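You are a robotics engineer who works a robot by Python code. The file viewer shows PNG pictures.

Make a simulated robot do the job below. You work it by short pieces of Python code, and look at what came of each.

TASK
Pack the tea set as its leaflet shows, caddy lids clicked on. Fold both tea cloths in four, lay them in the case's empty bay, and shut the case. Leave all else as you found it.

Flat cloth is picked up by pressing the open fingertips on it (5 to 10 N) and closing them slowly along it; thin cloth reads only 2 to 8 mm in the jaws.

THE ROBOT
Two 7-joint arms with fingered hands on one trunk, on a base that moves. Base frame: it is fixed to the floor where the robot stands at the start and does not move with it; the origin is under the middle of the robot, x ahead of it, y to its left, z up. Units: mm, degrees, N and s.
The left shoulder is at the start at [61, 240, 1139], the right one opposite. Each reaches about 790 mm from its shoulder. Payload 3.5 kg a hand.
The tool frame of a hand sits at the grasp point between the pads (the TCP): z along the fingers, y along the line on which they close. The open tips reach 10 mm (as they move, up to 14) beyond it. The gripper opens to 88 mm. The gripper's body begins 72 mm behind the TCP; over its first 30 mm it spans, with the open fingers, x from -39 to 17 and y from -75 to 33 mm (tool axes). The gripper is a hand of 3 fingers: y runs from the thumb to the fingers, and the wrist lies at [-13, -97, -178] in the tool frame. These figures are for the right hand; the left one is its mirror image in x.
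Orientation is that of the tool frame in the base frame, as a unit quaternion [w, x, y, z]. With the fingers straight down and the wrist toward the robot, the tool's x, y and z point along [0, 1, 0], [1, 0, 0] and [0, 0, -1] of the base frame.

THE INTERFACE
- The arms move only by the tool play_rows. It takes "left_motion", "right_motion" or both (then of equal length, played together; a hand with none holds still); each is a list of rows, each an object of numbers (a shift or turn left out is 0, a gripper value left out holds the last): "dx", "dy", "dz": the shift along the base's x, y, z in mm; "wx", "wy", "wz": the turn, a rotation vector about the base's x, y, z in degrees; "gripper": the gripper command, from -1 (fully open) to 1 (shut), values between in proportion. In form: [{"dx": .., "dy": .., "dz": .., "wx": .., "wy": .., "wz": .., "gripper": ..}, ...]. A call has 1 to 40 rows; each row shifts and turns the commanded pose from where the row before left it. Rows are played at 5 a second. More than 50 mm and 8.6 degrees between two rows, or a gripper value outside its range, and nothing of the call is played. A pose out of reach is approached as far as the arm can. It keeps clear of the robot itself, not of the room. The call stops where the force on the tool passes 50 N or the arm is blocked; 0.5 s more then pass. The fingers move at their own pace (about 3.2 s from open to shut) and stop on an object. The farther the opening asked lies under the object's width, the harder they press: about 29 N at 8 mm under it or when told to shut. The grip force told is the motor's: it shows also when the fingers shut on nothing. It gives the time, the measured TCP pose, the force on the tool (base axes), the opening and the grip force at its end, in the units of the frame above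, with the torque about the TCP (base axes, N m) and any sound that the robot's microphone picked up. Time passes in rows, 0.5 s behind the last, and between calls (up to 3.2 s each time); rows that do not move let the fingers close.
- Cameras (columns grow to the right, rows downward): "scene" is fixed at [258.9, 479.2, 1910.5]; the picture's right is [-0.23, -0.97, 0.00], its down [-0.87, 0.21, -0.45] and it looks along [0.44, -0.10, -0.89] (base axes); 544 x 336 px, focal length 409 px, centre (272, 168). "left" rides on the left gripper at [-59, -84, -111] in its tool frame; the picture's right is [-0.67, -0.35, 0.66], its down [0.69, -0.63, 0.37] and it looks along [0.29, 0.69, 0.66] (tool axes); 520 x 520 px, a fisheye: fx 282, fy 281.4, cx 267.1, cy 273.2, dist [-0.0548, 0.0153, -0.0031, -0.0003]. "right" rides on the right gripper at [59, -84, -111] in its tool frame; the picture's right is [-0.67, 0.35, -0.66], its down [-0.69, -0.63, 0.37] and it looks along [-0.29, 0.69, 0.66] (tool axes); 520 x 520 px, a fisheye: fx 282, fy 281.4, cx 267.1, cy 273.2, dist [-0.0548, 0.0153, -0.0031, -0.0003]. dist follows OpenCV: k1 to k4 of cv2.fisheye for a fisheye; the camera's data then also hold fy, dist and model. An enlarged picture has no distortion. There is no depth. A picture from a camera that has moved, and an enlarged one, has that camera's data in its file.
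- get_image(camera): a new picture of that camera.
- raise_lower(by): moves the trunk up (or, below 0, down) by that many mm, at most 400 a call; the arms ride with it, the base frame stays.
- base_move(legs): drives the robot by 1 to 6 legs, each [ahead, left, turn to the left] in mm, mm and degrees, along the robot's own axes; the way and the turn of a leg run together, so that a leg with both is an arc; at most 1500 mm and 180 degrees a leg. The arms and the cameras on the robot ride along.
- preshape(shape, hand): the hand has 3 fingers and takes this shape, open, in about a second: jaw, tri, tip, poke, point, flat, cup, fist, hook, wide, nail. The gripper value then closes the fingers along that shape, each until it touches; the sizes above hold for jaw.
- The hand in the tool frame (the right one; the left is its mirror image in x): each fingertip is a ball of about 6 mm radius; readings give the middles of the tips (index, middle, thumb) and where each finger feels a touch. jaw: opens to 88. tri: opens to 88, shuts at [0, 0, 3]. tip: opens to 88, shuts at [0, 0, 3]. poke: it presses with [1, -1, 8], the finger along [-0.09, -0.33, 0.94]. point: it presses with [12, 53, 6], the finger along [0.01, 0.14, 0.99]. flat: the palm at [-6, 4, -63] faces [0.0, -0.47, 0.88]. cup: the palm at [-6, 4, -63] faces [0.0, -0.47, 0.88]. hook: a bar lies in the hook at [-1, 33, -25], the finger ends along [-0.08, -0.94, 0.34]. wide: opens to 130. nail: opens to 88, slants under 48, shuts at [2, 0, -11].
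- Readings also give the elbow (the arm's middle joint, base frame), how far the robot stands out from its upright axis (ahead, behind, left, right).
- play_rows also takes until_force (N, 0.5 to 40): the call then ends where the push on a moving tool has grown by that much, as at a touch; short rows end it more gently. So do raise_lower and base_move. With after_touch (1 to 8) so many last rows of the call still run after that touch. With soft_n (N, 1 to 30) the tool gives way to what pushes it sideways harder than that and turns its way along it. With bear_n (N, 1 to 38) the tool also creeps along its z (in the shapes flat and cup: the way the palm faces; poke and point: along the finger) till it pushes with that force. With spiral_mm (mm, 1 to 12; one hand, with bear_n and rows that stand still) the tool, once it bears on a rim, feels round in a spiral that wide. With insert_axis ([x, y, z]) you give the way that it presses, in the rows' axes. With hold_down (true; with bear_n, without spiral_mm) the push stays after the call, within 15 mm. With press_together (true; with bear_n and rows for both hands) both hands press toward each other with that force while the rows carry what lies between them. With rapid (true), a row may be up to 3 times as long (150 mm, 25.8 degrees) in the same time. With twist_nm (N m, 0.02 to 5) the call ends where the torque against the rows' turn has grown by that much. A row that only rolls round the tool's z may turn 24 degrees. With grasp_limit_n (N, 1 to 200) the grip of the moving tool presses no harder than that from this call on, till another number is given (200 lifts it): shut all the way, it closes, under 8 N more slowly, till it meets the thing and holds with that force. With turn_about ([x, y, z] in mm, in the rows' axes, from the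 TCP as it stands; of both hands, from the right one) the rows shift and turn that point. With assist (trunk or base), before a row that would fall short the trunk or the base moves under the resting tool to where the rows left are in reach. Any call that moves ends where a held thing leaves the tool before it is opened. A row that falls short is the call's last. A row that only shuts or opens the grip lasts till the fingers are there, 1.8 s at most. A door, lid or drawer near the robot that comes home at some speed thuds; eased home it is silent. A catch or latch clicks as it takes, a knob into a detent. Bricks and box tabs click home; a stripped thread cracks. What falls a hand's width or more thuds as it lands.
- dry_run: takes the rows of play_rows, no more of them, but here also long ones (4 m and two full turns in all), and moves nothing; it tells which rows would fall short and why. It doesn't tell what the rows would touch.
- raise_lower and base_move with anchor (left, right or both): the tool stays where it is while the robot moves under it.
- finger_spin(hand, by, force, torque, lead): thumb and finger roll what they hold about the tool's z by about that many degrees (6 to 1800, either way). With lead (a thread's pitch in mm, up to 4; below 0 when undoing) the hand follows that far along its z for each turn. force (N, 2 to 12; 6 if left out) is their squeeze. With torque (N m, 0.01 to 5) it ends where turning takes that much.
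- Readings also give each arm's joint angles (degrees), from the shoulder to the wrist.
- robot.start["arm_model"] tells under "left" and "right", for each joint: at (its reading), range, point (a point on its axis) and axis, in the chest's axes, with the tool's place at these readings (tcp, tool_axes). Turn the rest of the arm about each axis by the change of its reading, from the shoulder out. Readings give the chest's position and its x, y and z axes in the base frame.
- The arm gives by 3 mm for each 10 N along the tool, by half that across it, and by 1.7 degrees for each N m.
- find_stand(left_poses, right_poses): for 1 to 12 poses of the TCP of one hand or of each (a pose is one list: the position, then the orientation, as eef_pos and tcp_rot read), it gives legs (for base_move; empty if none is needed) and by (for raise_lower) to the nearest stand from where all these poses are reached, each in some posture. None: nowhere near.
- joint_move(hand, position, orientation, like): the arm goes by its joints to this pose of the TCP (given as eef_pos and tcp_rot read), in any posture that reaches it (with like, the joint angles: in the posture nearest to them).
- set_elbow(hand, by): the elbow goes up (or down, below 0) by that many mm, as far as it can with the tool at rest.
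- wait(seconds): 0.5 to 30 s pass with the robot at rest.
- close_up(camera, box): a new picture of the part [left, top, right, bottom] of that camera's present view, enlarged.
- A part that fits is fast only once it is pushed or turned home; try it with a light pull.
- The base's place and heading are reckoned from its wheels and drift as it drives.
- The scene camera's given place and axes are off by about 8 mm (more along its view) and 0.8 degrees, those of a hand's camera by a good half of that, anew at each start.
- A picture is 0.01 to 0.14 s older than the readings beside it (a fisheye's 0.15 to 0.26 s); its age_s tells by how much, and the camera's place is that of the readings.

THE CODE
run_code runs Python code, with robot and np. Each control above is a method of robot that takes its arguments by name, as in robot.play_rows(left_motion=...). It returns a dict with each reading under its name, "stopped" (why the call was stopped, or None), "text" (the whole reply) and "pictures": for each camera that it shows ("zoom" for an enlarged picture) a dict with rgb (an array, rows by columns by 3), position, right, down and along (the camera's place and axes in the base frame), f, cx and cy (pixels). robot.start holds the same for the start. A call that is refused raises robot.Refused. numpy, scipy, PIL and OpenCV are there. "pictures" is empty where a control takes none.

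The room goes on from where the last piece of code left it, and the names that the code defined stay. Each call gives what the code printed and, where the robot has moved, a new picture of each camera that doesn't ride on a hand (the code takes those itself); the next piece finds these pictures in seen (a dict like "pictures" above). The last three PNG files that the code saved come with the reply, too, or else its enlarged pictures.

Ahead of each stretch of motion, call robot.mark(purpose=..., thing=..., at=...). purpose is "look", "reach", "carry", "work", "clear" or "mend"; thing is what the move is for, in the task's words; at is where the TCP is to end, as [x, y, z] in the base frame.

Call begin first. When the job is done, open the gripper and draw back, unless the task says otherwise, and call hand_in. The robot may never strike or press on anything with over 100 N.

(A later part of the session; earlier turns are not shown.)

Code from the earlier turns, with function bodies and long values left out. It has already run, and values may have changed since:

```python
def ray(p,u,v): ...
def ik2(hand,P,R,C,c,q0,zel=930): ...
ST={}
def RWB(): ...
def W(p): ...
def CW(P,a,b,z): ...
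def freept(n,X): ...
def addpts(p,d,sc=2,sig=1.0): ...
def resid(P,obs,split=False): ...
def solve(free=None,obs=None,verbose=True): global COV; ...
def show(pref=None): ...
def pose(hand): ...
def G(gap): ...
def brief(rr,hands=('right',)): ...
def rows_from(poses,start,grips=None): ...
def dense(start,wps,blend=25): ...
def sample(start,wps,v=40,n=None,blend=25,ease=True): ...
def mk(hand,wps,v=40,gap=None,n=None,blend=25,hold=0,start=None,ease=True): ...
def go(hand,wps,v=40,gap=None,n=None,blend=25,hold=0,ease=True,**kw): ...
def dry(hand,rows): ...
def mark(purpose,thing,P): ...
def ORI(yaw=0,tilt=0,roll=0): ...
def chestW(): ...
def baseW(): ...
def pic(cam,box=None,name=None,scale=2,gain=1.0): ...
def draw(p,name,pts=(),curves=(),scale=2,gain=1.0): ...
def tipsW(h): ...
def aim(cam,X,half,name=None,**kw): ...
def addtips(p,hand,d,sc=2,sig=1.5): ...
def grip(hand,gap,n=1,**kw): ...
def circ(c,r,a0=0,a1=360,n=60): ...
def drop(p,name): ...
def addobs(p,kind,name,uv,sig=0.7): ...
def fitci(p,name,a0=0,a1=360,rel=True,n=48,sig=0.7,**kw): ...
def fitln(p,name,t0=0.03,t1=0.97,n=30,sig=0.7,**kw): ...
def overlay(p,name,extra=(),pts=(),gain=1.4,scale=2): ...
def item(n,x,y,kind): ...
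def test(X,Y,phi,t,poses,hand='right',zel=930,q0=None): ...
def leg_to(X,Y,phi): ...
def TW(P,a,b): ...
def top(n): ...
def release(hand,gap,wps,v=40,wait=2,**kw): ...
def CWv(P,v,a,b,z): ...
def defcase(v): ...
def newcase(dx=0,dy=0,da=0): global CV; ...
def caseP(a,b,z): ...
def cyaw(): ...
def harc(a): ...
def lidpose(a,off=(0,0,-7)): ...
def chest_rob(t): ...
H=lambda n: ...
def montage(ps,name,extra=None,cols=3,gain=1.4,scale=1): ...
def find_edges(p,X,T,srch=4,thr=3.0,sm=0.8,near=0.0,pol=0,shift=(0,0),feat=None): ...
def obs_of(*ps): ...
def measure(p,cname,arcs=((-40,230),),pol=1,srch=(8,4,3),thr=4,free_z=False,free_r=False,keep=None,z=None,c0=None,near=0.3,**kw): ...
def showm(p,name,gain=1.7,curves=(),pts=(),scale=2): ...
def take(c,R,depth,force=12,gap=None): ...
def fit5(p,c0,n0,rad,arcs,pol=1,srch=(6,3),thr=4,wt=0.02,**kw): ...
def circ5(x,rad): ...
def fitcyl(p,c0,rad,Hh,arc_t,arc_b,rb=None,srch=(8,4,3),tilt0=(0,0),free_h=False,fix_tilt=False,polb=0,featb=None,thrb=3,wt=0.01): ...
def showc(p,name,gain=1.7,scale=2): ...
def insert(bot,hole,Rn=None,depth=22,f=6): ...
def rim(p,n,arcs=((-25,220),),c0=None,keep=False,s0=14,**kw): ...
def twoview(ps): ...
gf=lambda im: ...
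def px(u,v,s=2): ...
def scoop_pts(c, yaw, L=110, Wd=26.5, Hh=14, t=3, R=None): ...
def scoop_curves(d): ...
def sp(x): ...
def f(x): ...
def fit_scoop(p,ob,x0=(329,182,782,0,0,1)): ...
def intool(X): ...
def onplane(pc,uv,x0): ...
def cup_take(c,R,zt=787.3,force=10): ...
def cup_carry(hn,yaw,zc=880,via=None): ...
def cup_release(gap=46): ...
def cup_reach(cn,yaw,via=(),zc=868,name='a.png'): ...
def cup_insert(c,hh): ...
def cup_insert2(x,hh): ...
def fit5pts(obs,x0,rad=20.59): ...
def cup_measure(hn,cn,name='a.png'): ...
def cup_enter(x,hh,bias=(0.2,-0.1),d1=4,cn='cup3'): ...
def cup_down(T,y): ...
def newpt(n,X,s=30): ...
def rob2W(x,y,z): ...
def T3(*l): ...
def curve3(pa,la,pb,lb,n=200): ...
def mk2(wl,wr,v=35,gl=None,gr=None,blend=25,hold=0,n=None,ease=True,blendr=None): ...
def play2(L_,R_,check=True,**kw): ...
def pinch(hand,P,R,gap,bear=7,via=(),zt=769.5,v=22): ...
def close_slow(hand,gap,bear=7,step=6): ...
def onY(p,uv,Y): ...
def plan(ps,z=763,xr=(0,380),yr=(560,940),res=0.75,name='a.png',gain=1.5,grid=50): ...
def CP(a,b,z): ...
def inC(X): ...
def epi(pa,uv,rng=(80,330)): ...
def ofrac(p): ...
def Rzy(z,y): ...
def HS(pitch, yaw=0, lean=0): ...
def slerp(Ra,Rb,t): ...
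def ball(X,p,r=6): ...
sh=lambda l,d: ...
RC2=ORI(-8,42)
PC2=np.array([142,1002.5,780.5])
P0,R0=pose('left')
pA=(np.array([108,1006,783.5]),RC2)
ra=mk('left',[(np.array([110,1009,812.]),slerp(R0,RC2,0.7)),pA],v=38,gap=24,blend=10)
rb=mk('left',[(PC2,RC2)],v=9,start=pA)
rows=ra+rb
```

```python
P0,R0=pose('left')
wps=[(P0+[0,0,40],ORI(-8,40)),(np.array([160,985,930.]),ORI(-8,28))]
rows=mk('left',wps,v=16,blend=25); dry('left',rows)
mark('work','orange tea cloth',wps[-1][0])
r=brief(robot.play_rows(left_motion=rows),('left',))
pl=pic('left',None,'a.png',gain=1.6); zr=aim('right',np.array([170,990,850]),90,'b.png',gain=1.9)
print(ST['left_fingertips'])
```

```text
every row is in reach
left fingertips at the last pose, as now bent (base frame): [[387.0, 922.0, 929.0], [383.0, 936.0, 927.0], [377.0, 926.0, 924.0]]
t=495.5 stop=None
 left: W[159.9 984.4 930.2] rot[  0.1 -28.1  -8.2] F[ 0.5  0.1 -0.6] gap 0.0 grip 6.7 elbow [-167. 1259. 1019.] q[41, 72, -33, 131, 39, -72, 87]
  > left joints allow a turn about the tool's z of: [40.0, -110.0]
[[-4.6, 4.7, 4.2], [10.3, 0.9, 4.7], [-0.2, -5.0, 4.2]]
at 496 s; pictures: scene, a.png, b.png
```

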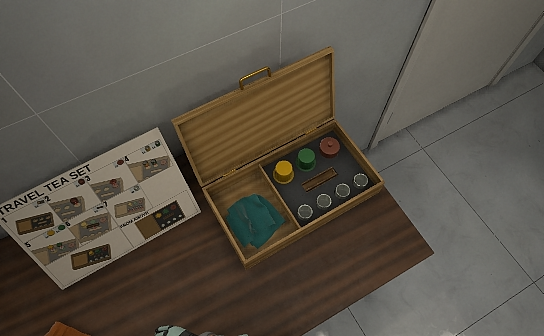

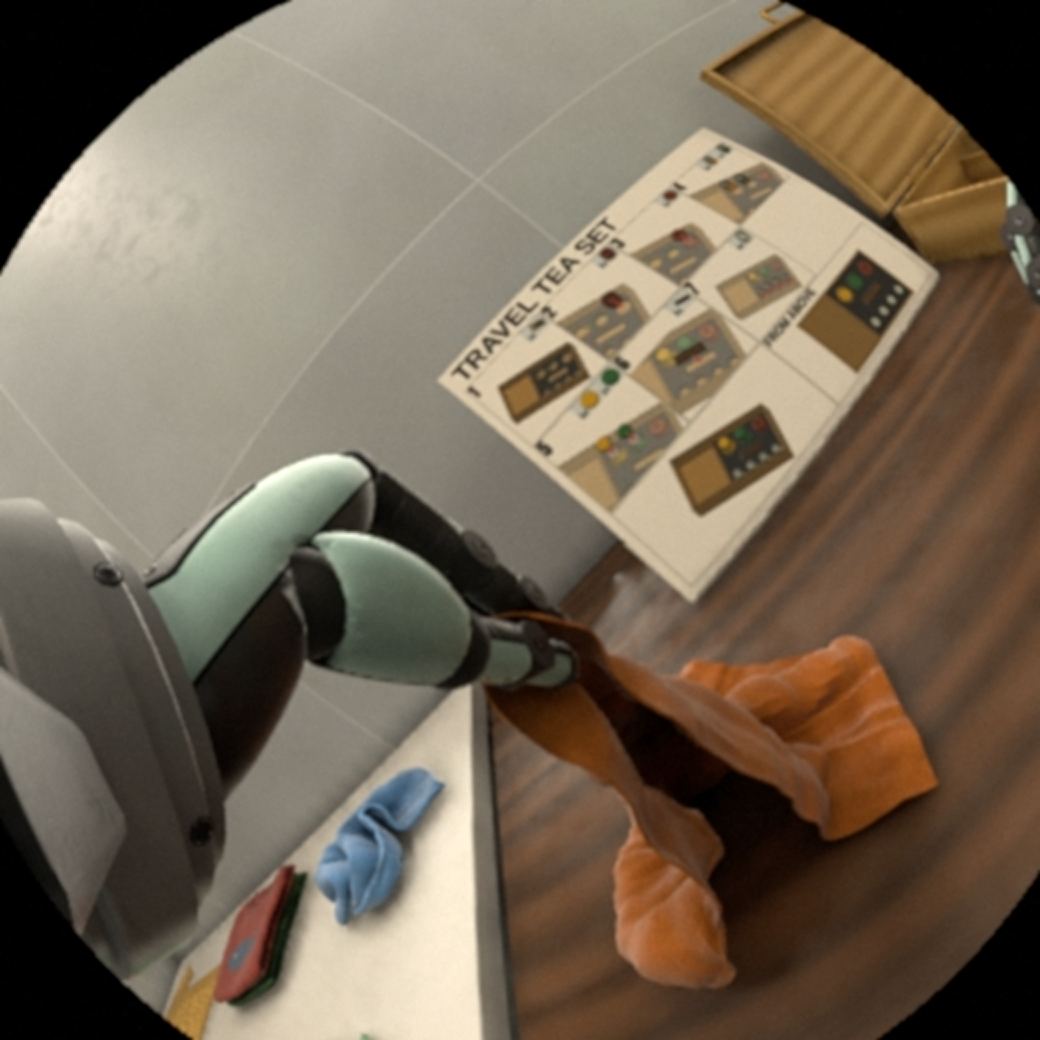

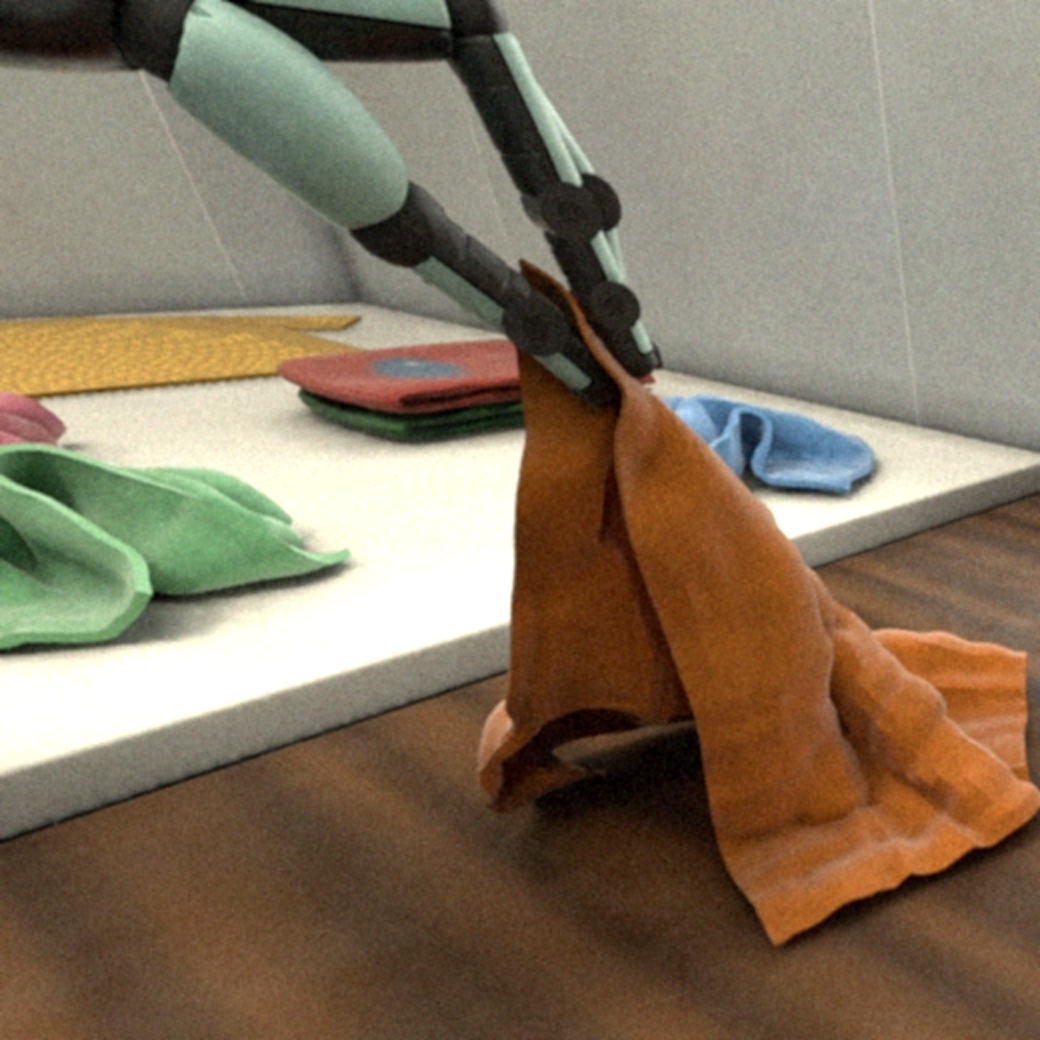

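```python
PA=np.array([140,945,775.])
zl=aim('left',PA,55,'a.png',gain=1.8); zr=aim('right',PA,45,'b.png',gain=2.0)
zl2=aim('left',np.array([150,1060,790.]),55,'c.png',gain=1.8)
print(W(zl)['position'])
```

```text
[ 17.19282134 940.87385786 990.48486138]
at 496 s; pictures: a.png, b.png, c.png
```

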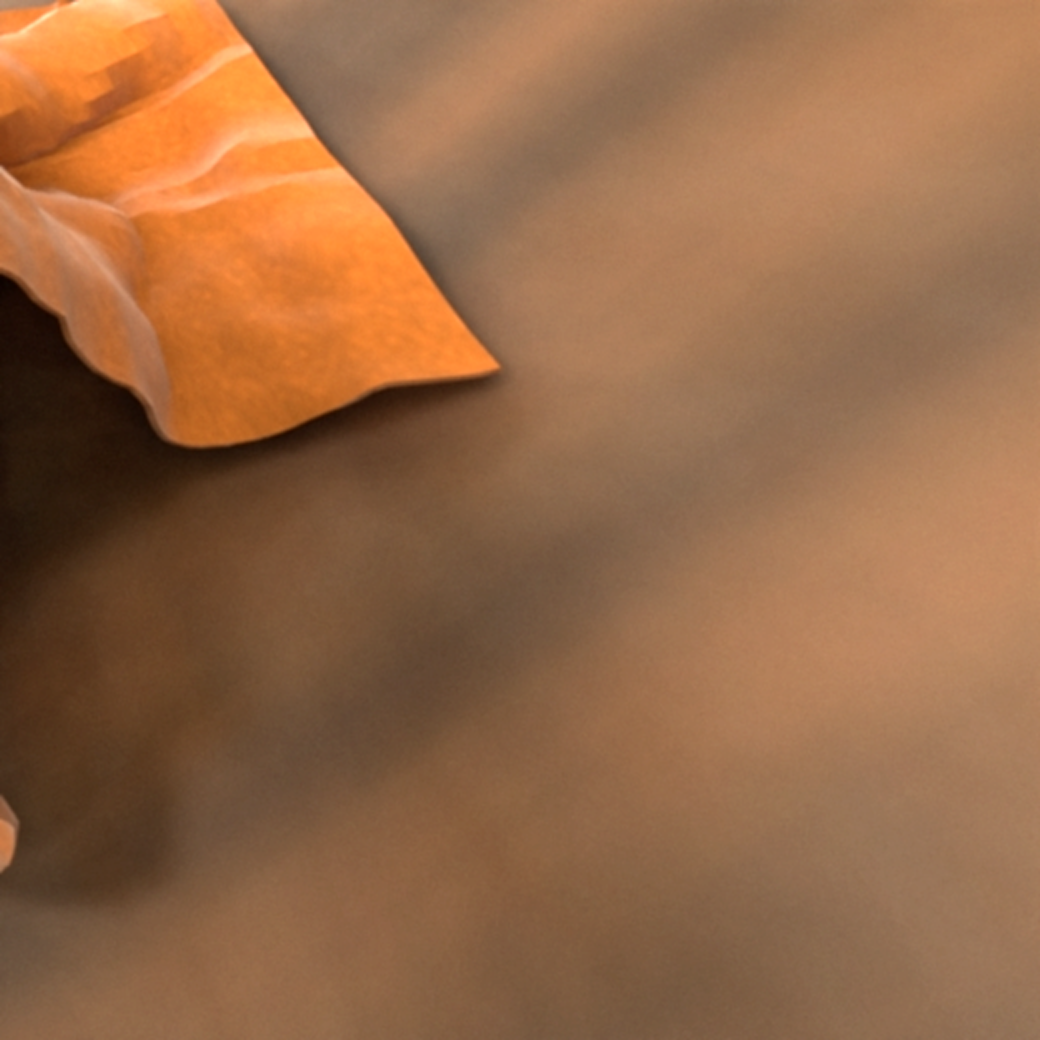

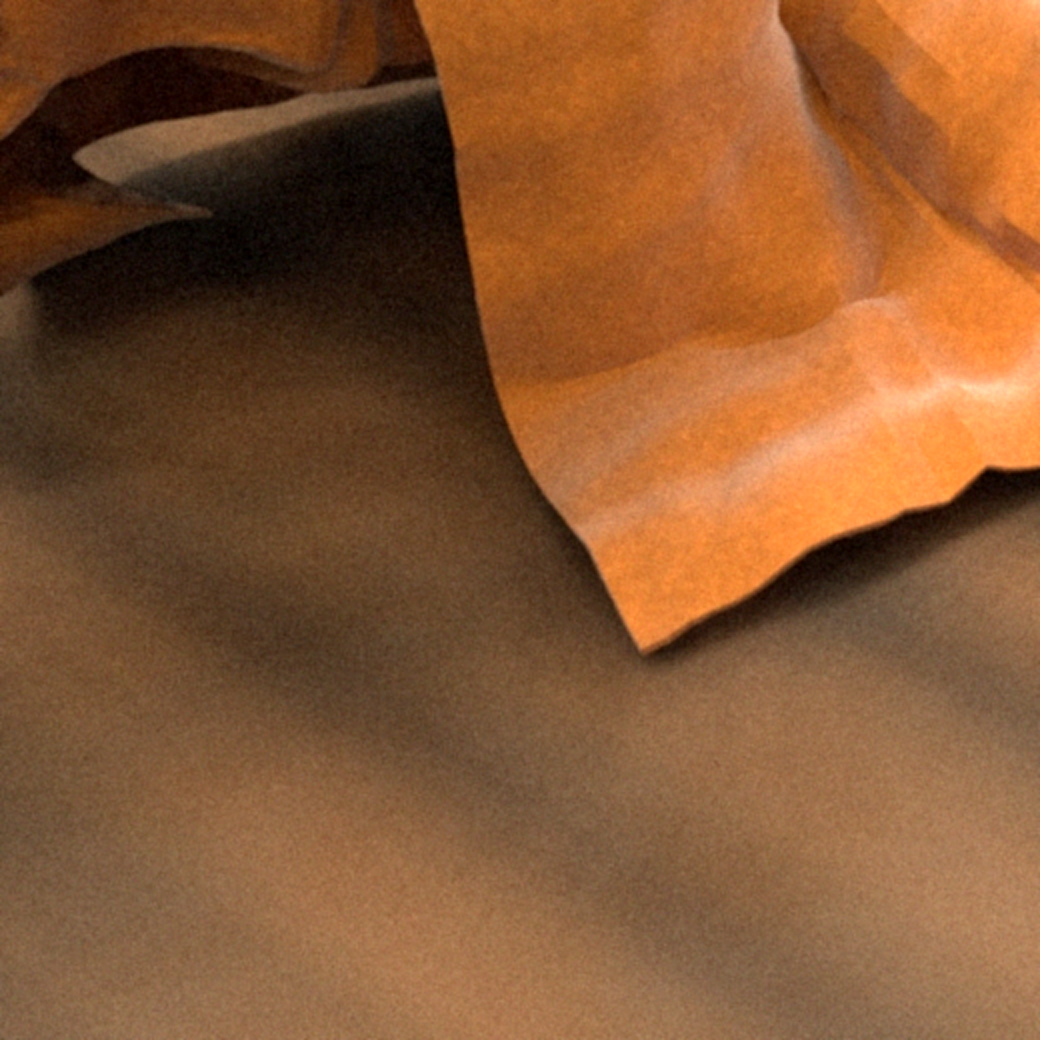

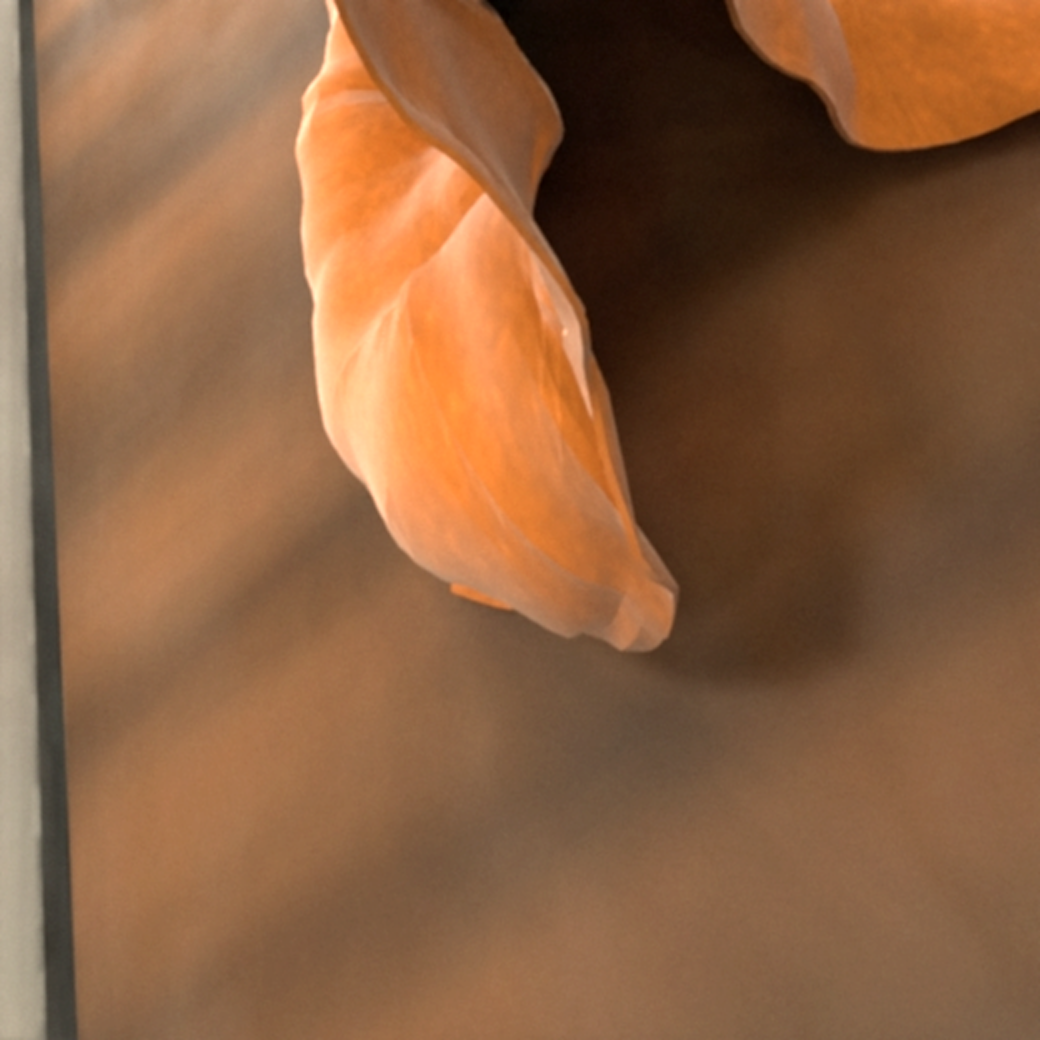

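```python
print('tip',T3((zl,(500,369)),(zr,(645,654))))
out=curve3(zl,[(440,379),(385,386),(320,416),(250,442),(190,446),(160,432),(135,392),(90,365),(60,318),(5,273)],zr,[(645,654),(615,598),(587,545),(545,497),(515,440),(495,380),(475,290),(462,200),(452,130),(437,65),(415,0)])
print('other edge'); out=curve3(zl,[(450,303),(400,232),(345,170),(300,115),(250,50)],zr,[(645,654),(700,620),(760,588),(815,548),(880,522),(945,502),(985,470),(1039,468)])
```

```text
tip (array([131.7, 925.8, 762.8]), [1.3, 1.3])
(440, 379) [132.2 934.  772.1] 0.1
(385, 386) [131.9 941.1 779.7] 0.0
(320, 416) [137.  952.7 774.9] 0.1
(250, 442) [142.2 965.4 771.8] 0.1
(190, 446) [146.4 974.2 773.9] 0.0
(160, 432) [147.6 976.1 779.9] 0.1
(135, 392) [147.  972.9 793. ] 0.1
(90, 365) [149.3 974.9 802.1] 0.1
(60, 318) [149.1 971.6 815.8] 0.0
(5, 273) [149.3 971.6 831.9] 0.0
other edge
(450, 303) [144.  922.2 764.1] 0.1
(400, 232) [155.6 917.7 767.5] 0.1
(345, 170) [171.4 914.1 765.9] 0.1
(300, 115) [185.4 910.3 766.8] 4.0
(250, 50) [193.2 906.7 780.7] 18.7
at 496 s; pictures: none, as the robot has not moved
```

```python
dl,dr=(2,8),(15,-11)
print('tip',T3((zl,sh([(500,369)],dl)[0]),(zr,sh([(645,654)],dr)[0])))
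print('kink',T3((zl,sh([(385,386)],dl)[0]),(zr,sh([(587,545)],dr)[0])))
out=curve3(zl,sh([(440,379),(385,386),(320,416),(250,442),(190,446),(160,432),(135,392),(90,365)],dl),zr,sh([(645,654),(615,598),(587,545),(545,497),(515,440),(495,380),(475,290),(462,200),(452,130),(437,65),(415,0)],dr))
print('other edge'); out=curve3(zl,sh([(450,303),(400,232),(345,170),(300,115)],dl),zr,sh([(645,654),(700,620),(760,588),(815,548),(880,522),(945,502),(985,470),(1039,468)],dr))
```

```text
tip (array([133. , 926.5, 761.6]), [0.2, 0.2])
kink (array([137.4, 941.9, 768.6]), [0.5, 0.5])
(442, 387) [136.1 934.5 762.8] 0.1
(387, 394) [138.4 942.  765.9] 0.1
(322, 424) [142.7 954.2 762.6] 0.1
(252, 450) [146.5 967.2 762.2] 0.1
(192, 454) [149.7 976.1 766.3] 0.1
(162, 440) [150.4 977.8 773.3] 0.1
(137, 400) [149.6 974.6 787. ] 0.0
(92, 373) [151.9 976.6 796.5] 0.1
other edge
(452, 311) [143.  923.1 763.9] 0.1
(402, 240) [154.1 918.8 767.9] 0.1
(347, 178) [170.2 915.2 765.6] 0.1
(302, 123) [186.  911.1 763.9] 0.3
at 496 s; pictures: none, as the robot has not moved
```

```python
wps=[(np.array([175,985,1015.]),ORI(-8,22)),(np.array([195,900,1068.]),ORI(-8,16))]
rows=mk('left',wps,v=18,blend=40); dry('left',rows)
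mark('work','orange tea cloth',wps[-1][0])
r=brief(robot.play_rows(left_motion=rows),('left',))
pl=pic('left',None,'a.png',gain=1.6); pr=pic('right',None,'b.png',gain=1.9)
print(ST['left_fingertips'])
```

```text
every row is in reach
left fingertips at the last pose, as now bent (base frame): [[440.0, 847.0, 1066.0], [435.0, 862.0, 1064.0], [430.0, 851.0, 1063.0]]
t=498.4 stop=None
 left: W[ 195.2  899.3 1068.4] rot[  0.  -16.   -7.9] F[ 1.5  1.4 -0.2] gap 0.0 grip 7.2 elbow [ -49. 1177. 1105.] q[82, 60, -41, 115, 83, -103, 90]
  > left joints allow a turn about the tool's z of: [130.0, -60.0]
[[-4.6, 4.7, 4.2], [10.3, 0.9, 4.7], [-0.2, -5.0, 4.2]]
at 499 s; pictures: scene, a.png, b.png
```

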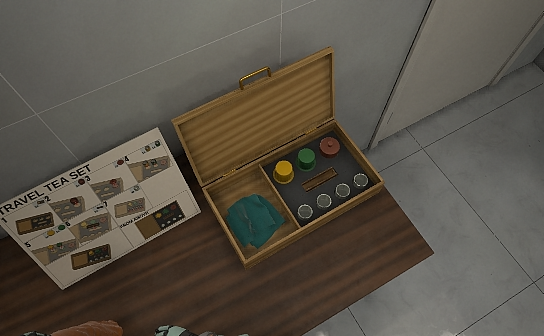

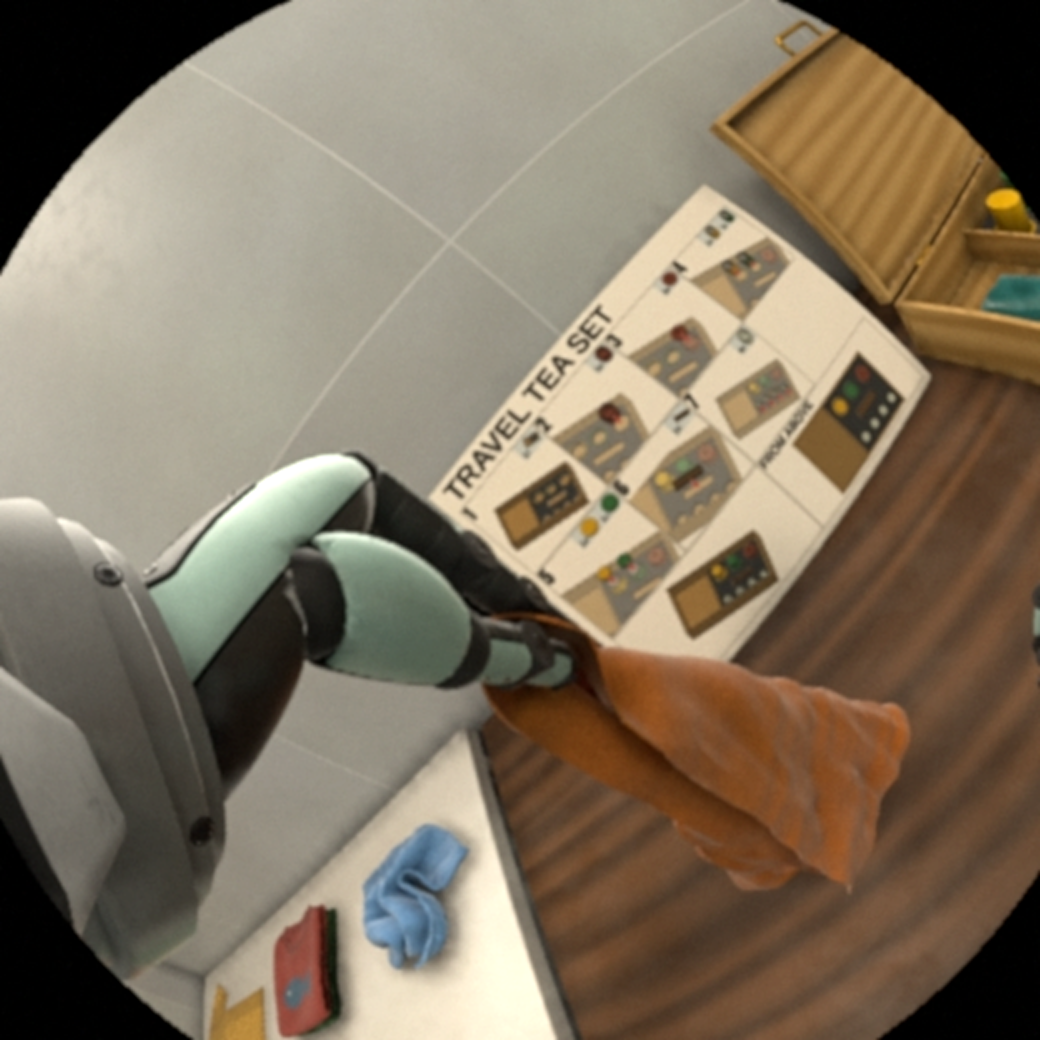

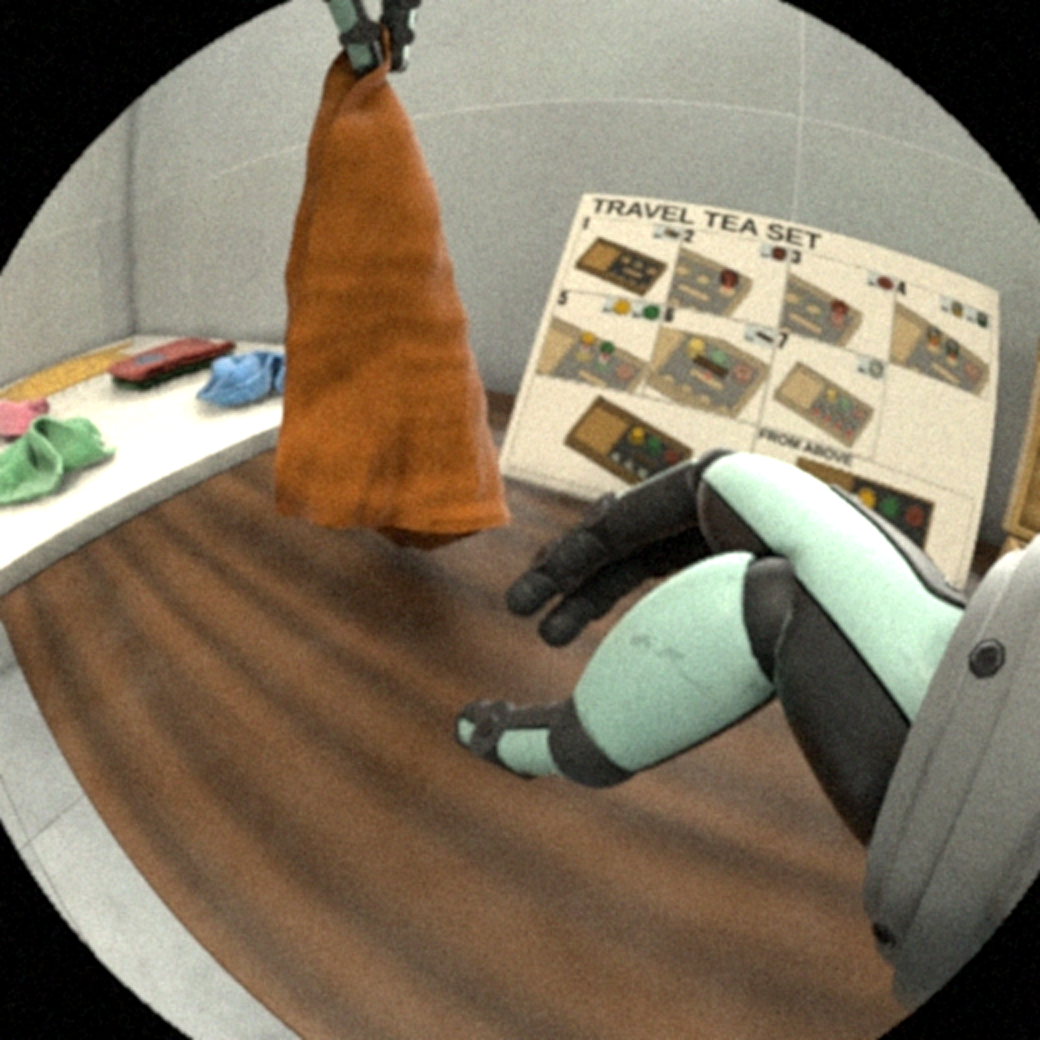

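```python
X,e=T3((pl,(850,892)),(pr,(277,515))); print(X,e)
print('far',T3((pl,(905,712)),(pr,(510,523))))
zl=pic('left',[330,335,470,475],'a.png',gain=1.9); zr=pic('right',[115,170,275,330],'b.png',gain=2.1)
zs=pic('scene',[10,296,150,336],'c.png',gain=1.6)
```

```text
[140.1 913.5 850.4] [1.1, 1.1]
far (array([202.9, 825. , 844.7]), [3.9, 3.9])
at 501 s; pictures: a.png, b.png, c.png
```

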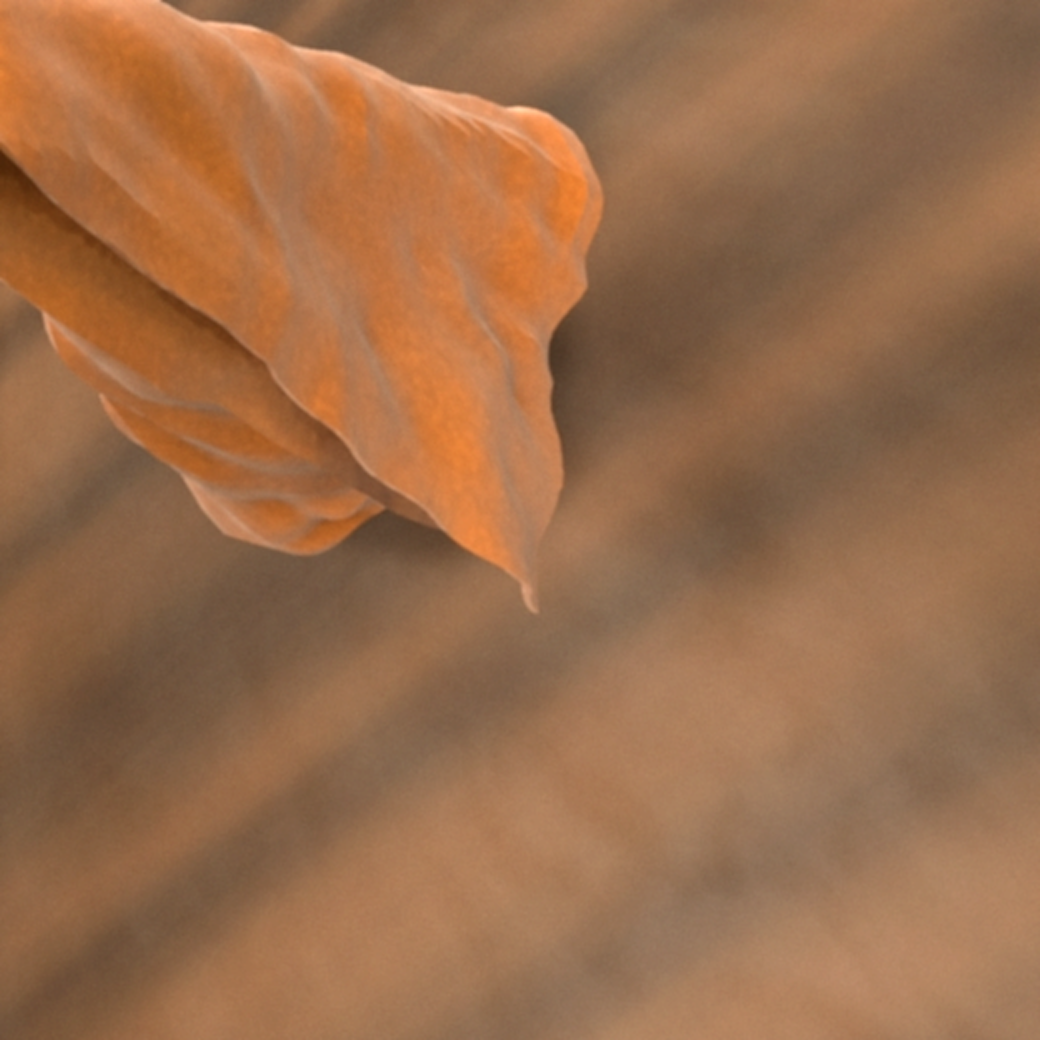

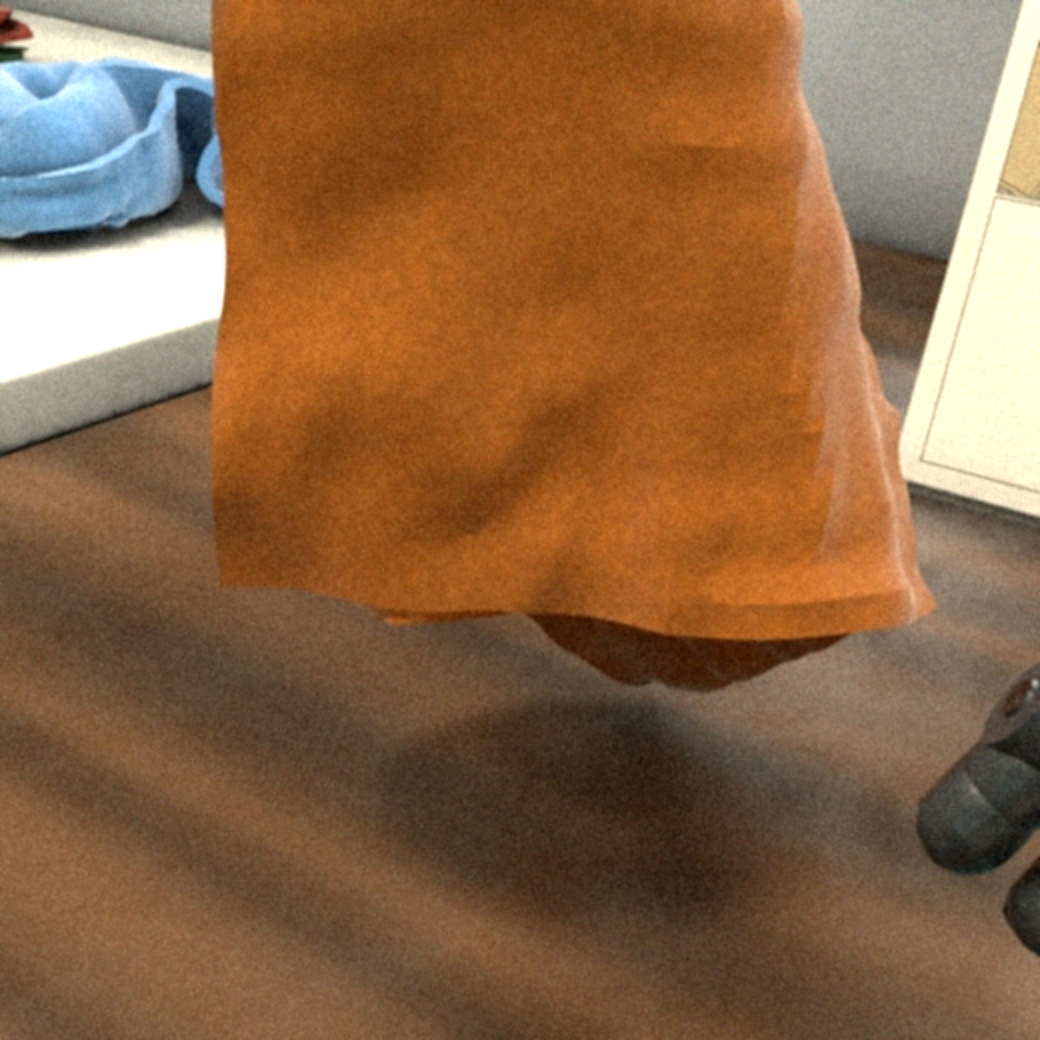

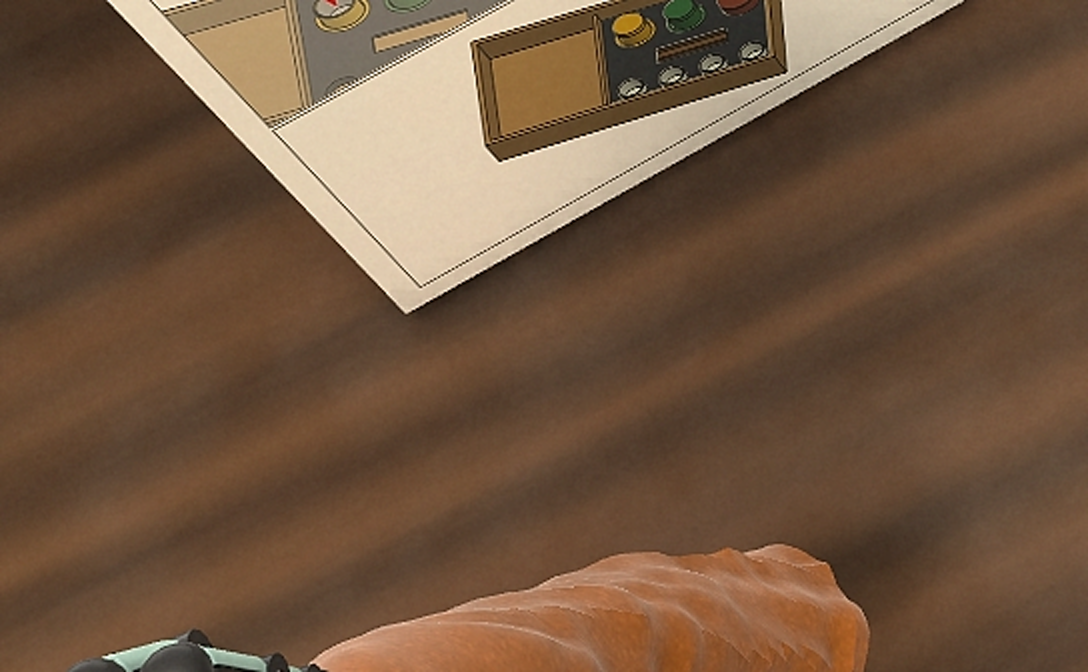

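```python
print('tip',T3((zl,(537,612)),(zr,(220,585))))
for nm,uv in [('lowest',(700,690)),('small flap',(385,620)),('right fold',(935,607))]:
    o,d=ray(W(zr),*px(*uv)); d=d/np.linalg.norm(d); print(nm,[ (o+d*s).round().tolist() for s in (260,300,340,380)])
for nm,uv in [('left bulge',(310,553)),('left bulge2',(102,398)),('edge2 end',(435,525))]:
    o,d=ray(W(zl),*px(*uv)); d=d/np.linalg.norm(d); print(nm,[ (o+d*s).round().tolist() for s in (280,320,360,400)])
print('bottom edge'); out=curve3(zl,[(545,530),(563,480),(552,400),(550,345),(585,285),(602,200)],zr,[(220,585),(300,591),(400,609),(500,612),(560,612),(660,633),(780,639),(880,630),(935,607)])
print('side edge'); out=curve3(zl,[(520,580),(440,528),(370,475),(320,420),(268,365),(150,280),(50,200)],zr,[(220,585),(213,490),(213,385),(226,280),(215,110),(211,0)])
```

```text
tip (array([140. , 913.7, 851.1]), [0.5, 0.5])
lowest [[179.0, 850.0, 834.0], [204.0, 873.0, 813.0], [229.0, 895.0, 791.0], [254.0, 917.0, 770.0]]
small flap [[150.0, 888.0, 849.0], [170.0, 917.0, 829.0], [191.0, 945.0, 810.0], [211.0, 973.0, 790.0]]
right fold [[208.0, 823.0, 846.0], [238.0, 841.0, 826.0], [268.0, 859.0, 806.0], [297.0, 877.0, 787.0]]
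left bulge [[154.0, 933.0, 901.0], [167.0, 944.0, 865.0], [179.0, 955.0, 829.0], [191.0, 967.0, 792.0]]
left bulge2 [[191.0, 947.0, 923.0], [209.0, 961.0, 889.0], [227.0, 974.0, 856.0], [244.0, 988.0, 823.0]]
edge2 end [[148.0, 910.0, 894.0], [159.0, 918.0, 856.0], [171.0, 926.0, 819.0], [182.0, 934.0, 781.0]]
bottom edge
(545, 530) [150.  901.1 848.4] 0.0
(563, 480) [154.6 890.9 847.5] 0.0
(552, 400) [166.9 880.5 844.7] 0.0
(550, 345) [175.3 871.8 842.9] 0.1
(585, 285) [179.6 855.7 843. ] 0.2
(602, 200) [189.7 837.5 843.9] 0.1
side edge
(520, 580) [139.5 907.2 875.7] 0.1
(440, 528) [147.2 909.6 893.8] 0.1
(370, 475) [151.8 908.8 918.2] 0.0
(320, 420) [155.8 905.7 937. ] 2.2
(268, 365) [167.4 907.2 938.1] 11.3
(150, 280) [192.8 916.4 941.3] 28.3
(50, 200) [217.8 923.5 949. ] 47.7
at 501 s; pictures: none, as the robot has not moved
```

```python
b=baseW(); Cc,cc=chestW() if len(chestW())==2 else (None,None)
print(np.round(Cc,2),np.round(cc))
qL=list(ST['left_joint angles']); qR=list(ST['right_joint angles'])
for Y in (760,840,920):
    for psi,roll,tilt in ((45,-30,5),(60,-30,5),(75,-30,5),(60,-10,5),(60,-45,5),(75,-45,5)):
        R=ORI(psi,tilt,roll); s=''
        for zel in (900,980):
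            q,e,a,el=ik2('left',np.array([220,Y,1068.]),R,Cc,cc,[60,30,-10,110,60,-110,110],zel); s+=f' | {q.round().astype(int).tolist()} e{e:.0f} el{el.round()}'
        print('L',Y,psi,roll,s)
    for pt,pitch in ((35,65),(50,65),(65,65),(50,80)):
        R=ORI(pt-90,0,pitch); s=''
        for zel in (840,880):
            q,e,a,el=ik2('right',np.array([195,Y-45,872.]),R,Cc,cc,qR,zel); s+=f' | {q.round().astype(int).tolist()} e{e:.0f} el{el.round()}'
        print('   R',Y,pt,pitch,s)
print(ORI(60,5,-30).round(2))
```

```text
[[ 0.98  0.01  0.2 ]
 [-0.01  1.   -0.  ]
 [-0.2  -0.    0.98]] [-350.  760. 1100.]
L 760 45 -30  | [75, -11, -5, 93, 27, -144, 124] e0 el[-50. 864. 971.] | [76, -7, -9, 93, 37, -149, 132] e0 el[-39. 882. 975.]
L 760 60 -30  | [79, -18, -1, 85, 11, -145, 132] e0 el[-64. 830. 985.] | [79, -18, -1, 85, 11, -145, 132] e0 el[-64. 830. 985.]
L 760 75 -30  | [84, -21, 3, 73, 8, -154, 151] e0 el[ -66.  812. 1009.] | [84, -21, 3, 73, 8, -154, 151] e0 el[ -66.  812. 1009.]
L 760 60 -10  | [135, 21, -108, 64, 132, -113, 163] e0 el[ -37.  918. 1270.] | [135, 21, -108, 64, 132, -113, 163] e0 el[ -37.  918. 1270.]
L 760 60 -45  | [70, -12, -12, 96, 11, -135, 136] e0 el[-65. 864. 947.] | [74, 2, -24, 97, 43, -152, 164] e0 el[-27. 921. 971.]
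L 760 75 -45  | [74, -19, -8, 86, -2, -139, 147] e0 el[-76. 829. 965.] | [74, -16, -11, 86, 7, -145, 154] e0 el[-66. 842. 967.]
   R 760 35 65  | [38, 15, -39, 109, -2, -91, 157] e0 el[-151.  477.  836.] | [44, 23, -48, 109, 6, -97, 170] e0 el[-120.  449.  864.]
   R 760 50 65  | [35, 21, -34, 111, 6, -72, 139] e0 el[-161.  444.  838.] | [43, 32, -45, 112, 9, -76, 156] e0 el[-125.  405.  878.]
   R 760 65 65  | [33, 23, -27, 109, 24, -56, 113] e0 el[-168.  428.  839.] | [40, 35, -38, 110, 19, -54, 131] e0 el[-139.  385.  879.]
   R 760 50 80  | [16, -21, -2, 107, 12, -36, 70] e0 el[-270.  631.  815.] | [16, -21, -2, 107, 12, -36, 70] e0 el[-270.  631.  815.]
L 840 45 -30  | [71, -9, 4, 103, 26, -144, 111] e0 el[-52. 884. 952.] | [72, 10, -12, 103, 65, -162, 147] e0 el[-19. 968. 970.]
L 840 60 -30  | [73, -15, 5, 97, 9, -144, 118] e0 el[-60. 855. 963.] | [74, -21, 11, 97, -5, -134, 107] e0 el[-76. 829. 967.]
L 840 75 -30  | [77, -20, 8, 88, -5, -145, 129] e0 el[-67. 830. 980.] | [77, -20, 8, 88, -5, -145, 129] e0 el[-67. 830. 980.]
L 840 60 -10  | [135, 36, -110, 80, 126, -109, 162] e0 el[ -39.  993. 1289.] | [135, 36, -110, 80, 126, -109, 162] e0 el[ -39.  993. 1289.]
L 840 60 -45  | [64, -8, -5, 108, 13, -134, 125] e0 el[-66. 895. 925.] | [70, 17, -24, 108, 60, -158, 170] e0 el[ -20. 1000.  967.]
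L 840 75 -45  | [67, -14, -4, 99, -3, -137, 134] e0 el[-73. 862. 939.] | [70, -1, -15, 99, 32, -161, 164] e0 el[-41. 916. 950.]
   R 840 35 65  | [35, -7, -33, 97, -21, -82, 145] e0 el[-182.  588.  826.] | [27, -21, -23, 96, -34, -66, 128] e0 el[-229.  646.  830.]
   R 840 50 65  | [24, -21, -15, 102, -13, -56, 98] e0 el[-237.  642.  826.] | [24, -21, -15, 102, -13, -56, 98] e0 el[-237.  642.  826.]
   R 840 65 65  | [39, 14, -34, 103, 13, -60, 121] e0 el[-144.  484.  839.] | [48, 25, -46, 104, 12, -61, 140] e0 el[-105.  442.  878.]
   R 840 50 80  | [19, -21, -14, 98, -18, -32, 98] e0 el[-259.  638.  820.] | [19, -21, -14, 98, -18, -32, 98] e0 el[-259.  638.  820.]
L 920 45 -30  | [85, 58, -47, 110, 88, -123, 156] e0 el[ -37. 1161. 1110.] | [85, 58, -46, 110, 88, -123, 156] e0 el[ -37. 1161. 1110.]
L 920 60 -30  | [72, 34, -23, 107, 85, -162, 170] e10 el[ -17. 1083. 1008.] | [72, 34, -23, 107, 85, -162, 170] e10 el[ -17. 1083. 1008.]
L 920 75 -30  | [74, -14, 13, 98, -6, -141, 115] e0 el[-57. 861. 964.] | [76, -21, 21, 99, -21, -129, 104] e0 el[-71. 831. 972.]
L 920 60 -10  | [132, 50, -107, 90, 119, -110, 160] e0 el[ -47. 1068. 1282.] | [132, 50, -107, 90, 119, -110, 160] e0 el[ -47. 1068. 1282.]
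L 920 60 -45  | [61, -3, 5, 115, 17, -133, 114] e0 el[-64. 926. 914.] | [66, 33, -21, 115, 68, -151, 167] e0 el[ -31. 1087.  978.]
L 920 75 -45  | [64, -9, 3, 109, -1, -133, 122] e0 el[-68. 895. 923.] | [65, 9, -11, 109, 41, -162, 161] e0 el[-38. 976. 937.]
   R 920 35 65  | [45, -13, -40, 81, -21, -88, 159] e0 el[-150.  629.  858.] | [52, -6, -48, 81, -9, -96, 170] e0 el[-117.  606.  871.]
   R 920 50 65  | [43, -5, -39, 89, -12, -73, 142] e0 el[-147.  589.  845.] | [33, -21, -24, 89, -25, -59, 119] e0 el[-206.  651.  841.]
   R 920 65 65  | [44, 2, -37, 92, 4, -60, 125] e0 el[-133.  551.  846.] | [53, 12, -49, 93, 7, -64, 143] e0 el[-90. 514. 878.]
   R 920 50 80  | [37, -5, -39, 87, -33, -54, 155] e0 el[-172.  584.  830.] | [27, -21, -23, 86, -42, -37, 130] e0 el[-228.  647.  831.]
[[-0.73  0.5   0.47]
 [ 0.47  0.86 -0.18]
 [-0.5   0.09 -0.86]]
at 501 s; pictures: none, as the robot has not moved
```

```python
RL1=ORI(48,5,-22); PL1=np.array([215,955,1068.])
RR1=ORI(-40,0,70); PR1=np.array([118,850,888.])
L_,R_=mk2([(PL1,RL1)],[(PR1,RR1)],v=24,gr=26)
print(len(L_)); print(robot.dry_run(left_motion=L_,right_motion=R_)['text'])
for psi,roll,tilt in ((48,-22,5),(48,-10,5),(48,-10,-10),(55,-22,-10),(55,-30,-15)):
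    q,e,a,el=ik2('left',PL1,ORI(psi,tilt,roll),Cc,cc,qL,1090); print(psi,roll,tilt,q.round(),round(e,1),el.round())
```

```text
15
every row is in reach
left fingertips at the last pose, as now bent (base frame): [[448.0, 912.0, 1067.0], [435.0, 915.0, 1060.0], [439.0, 905.0, 1064.0]]
right fingertips at the last pose, as now bent (base frame): [[390.0, 782.0, 891.0], [388.0, 777.0, 879.0], [350.0, 798.0, 887.0]]
48 -22 5 [ 100.   66.  -66.  108.   97. -117.  155.] 0.0 [ -56. 1173. 1177.]
48 -10 5 [ 118.   62.  -88.  100.  108. -113.  149.] 0.0 [ -54. 1138. 1235.]
48 -10 -10 [ 119.   64.  -88.   91.  119. -106.  138.] 0.0 [ -58. 1143. 1238.]
55 -22 -10 [119.  68. -90. 100. 111. -98. 152.] 0.0 [ -74. 1164. 1239.]
55 -30 -15 [108.  72. -76. 104. 106. -96. 156.] 0.0 [ -79. 1188. 1207.]
at 501 s; pictures: scene
```

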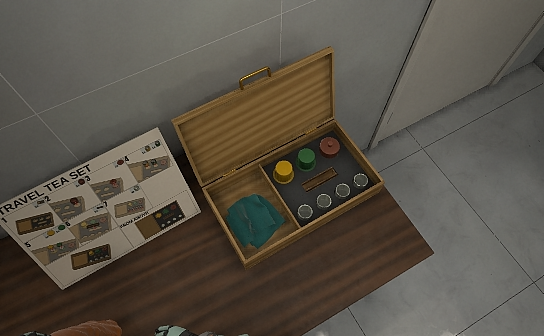

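```python
RL1=ORI(55,-10,-14)
L_,R_=mk2([(PL1,RL1)],[(PR1,RR1)],v=24,gr=26,hold=4)
mark('reach','orange tea cloth',PR1)
r=play2(L_,R_)
pl=pic('left',None,'a.png',gain=1.6); pr=pic('right',None,'b.png',gain=1.9)
print(ST['left_fingertips'])
```

```text
t=505.8 stop=None
 left: W[ 214.6  955.4 1068.3] rot[-14.   10.   54.9] F[-0.2  1.3 -0.4] gap 0.0 grip 7.1 elbow [ -41. 1152. 1179.] q[102, 61, -62, 94, 118, -128, 158]
 right: W[117.7 851.2 889.1] rot[ 70.1  -0.  -39.8] F[-0.1  0.9  0. ] gap 25.4 grip 0.1 elbow [-192.  552.  816.] q[32, 1, -47, 110, -14, -81, 148]
  > left_mean force: [-0.36, 1.24, -0.58]
  > right_mean force: [-0.14, 0.93, -0.1]
  > left joints allow a turn about the tool's z of: [170.0, -40.0]
  > right joints allow a turn about the tool's z of: [10.0, -280.0]
[[-3.7, 5.5, 4.3], [9.2, 0.0, 4.0], [-0.2, -5.0, 4.2]]
at 506 s; pictures: scene, a.png, b.png
```

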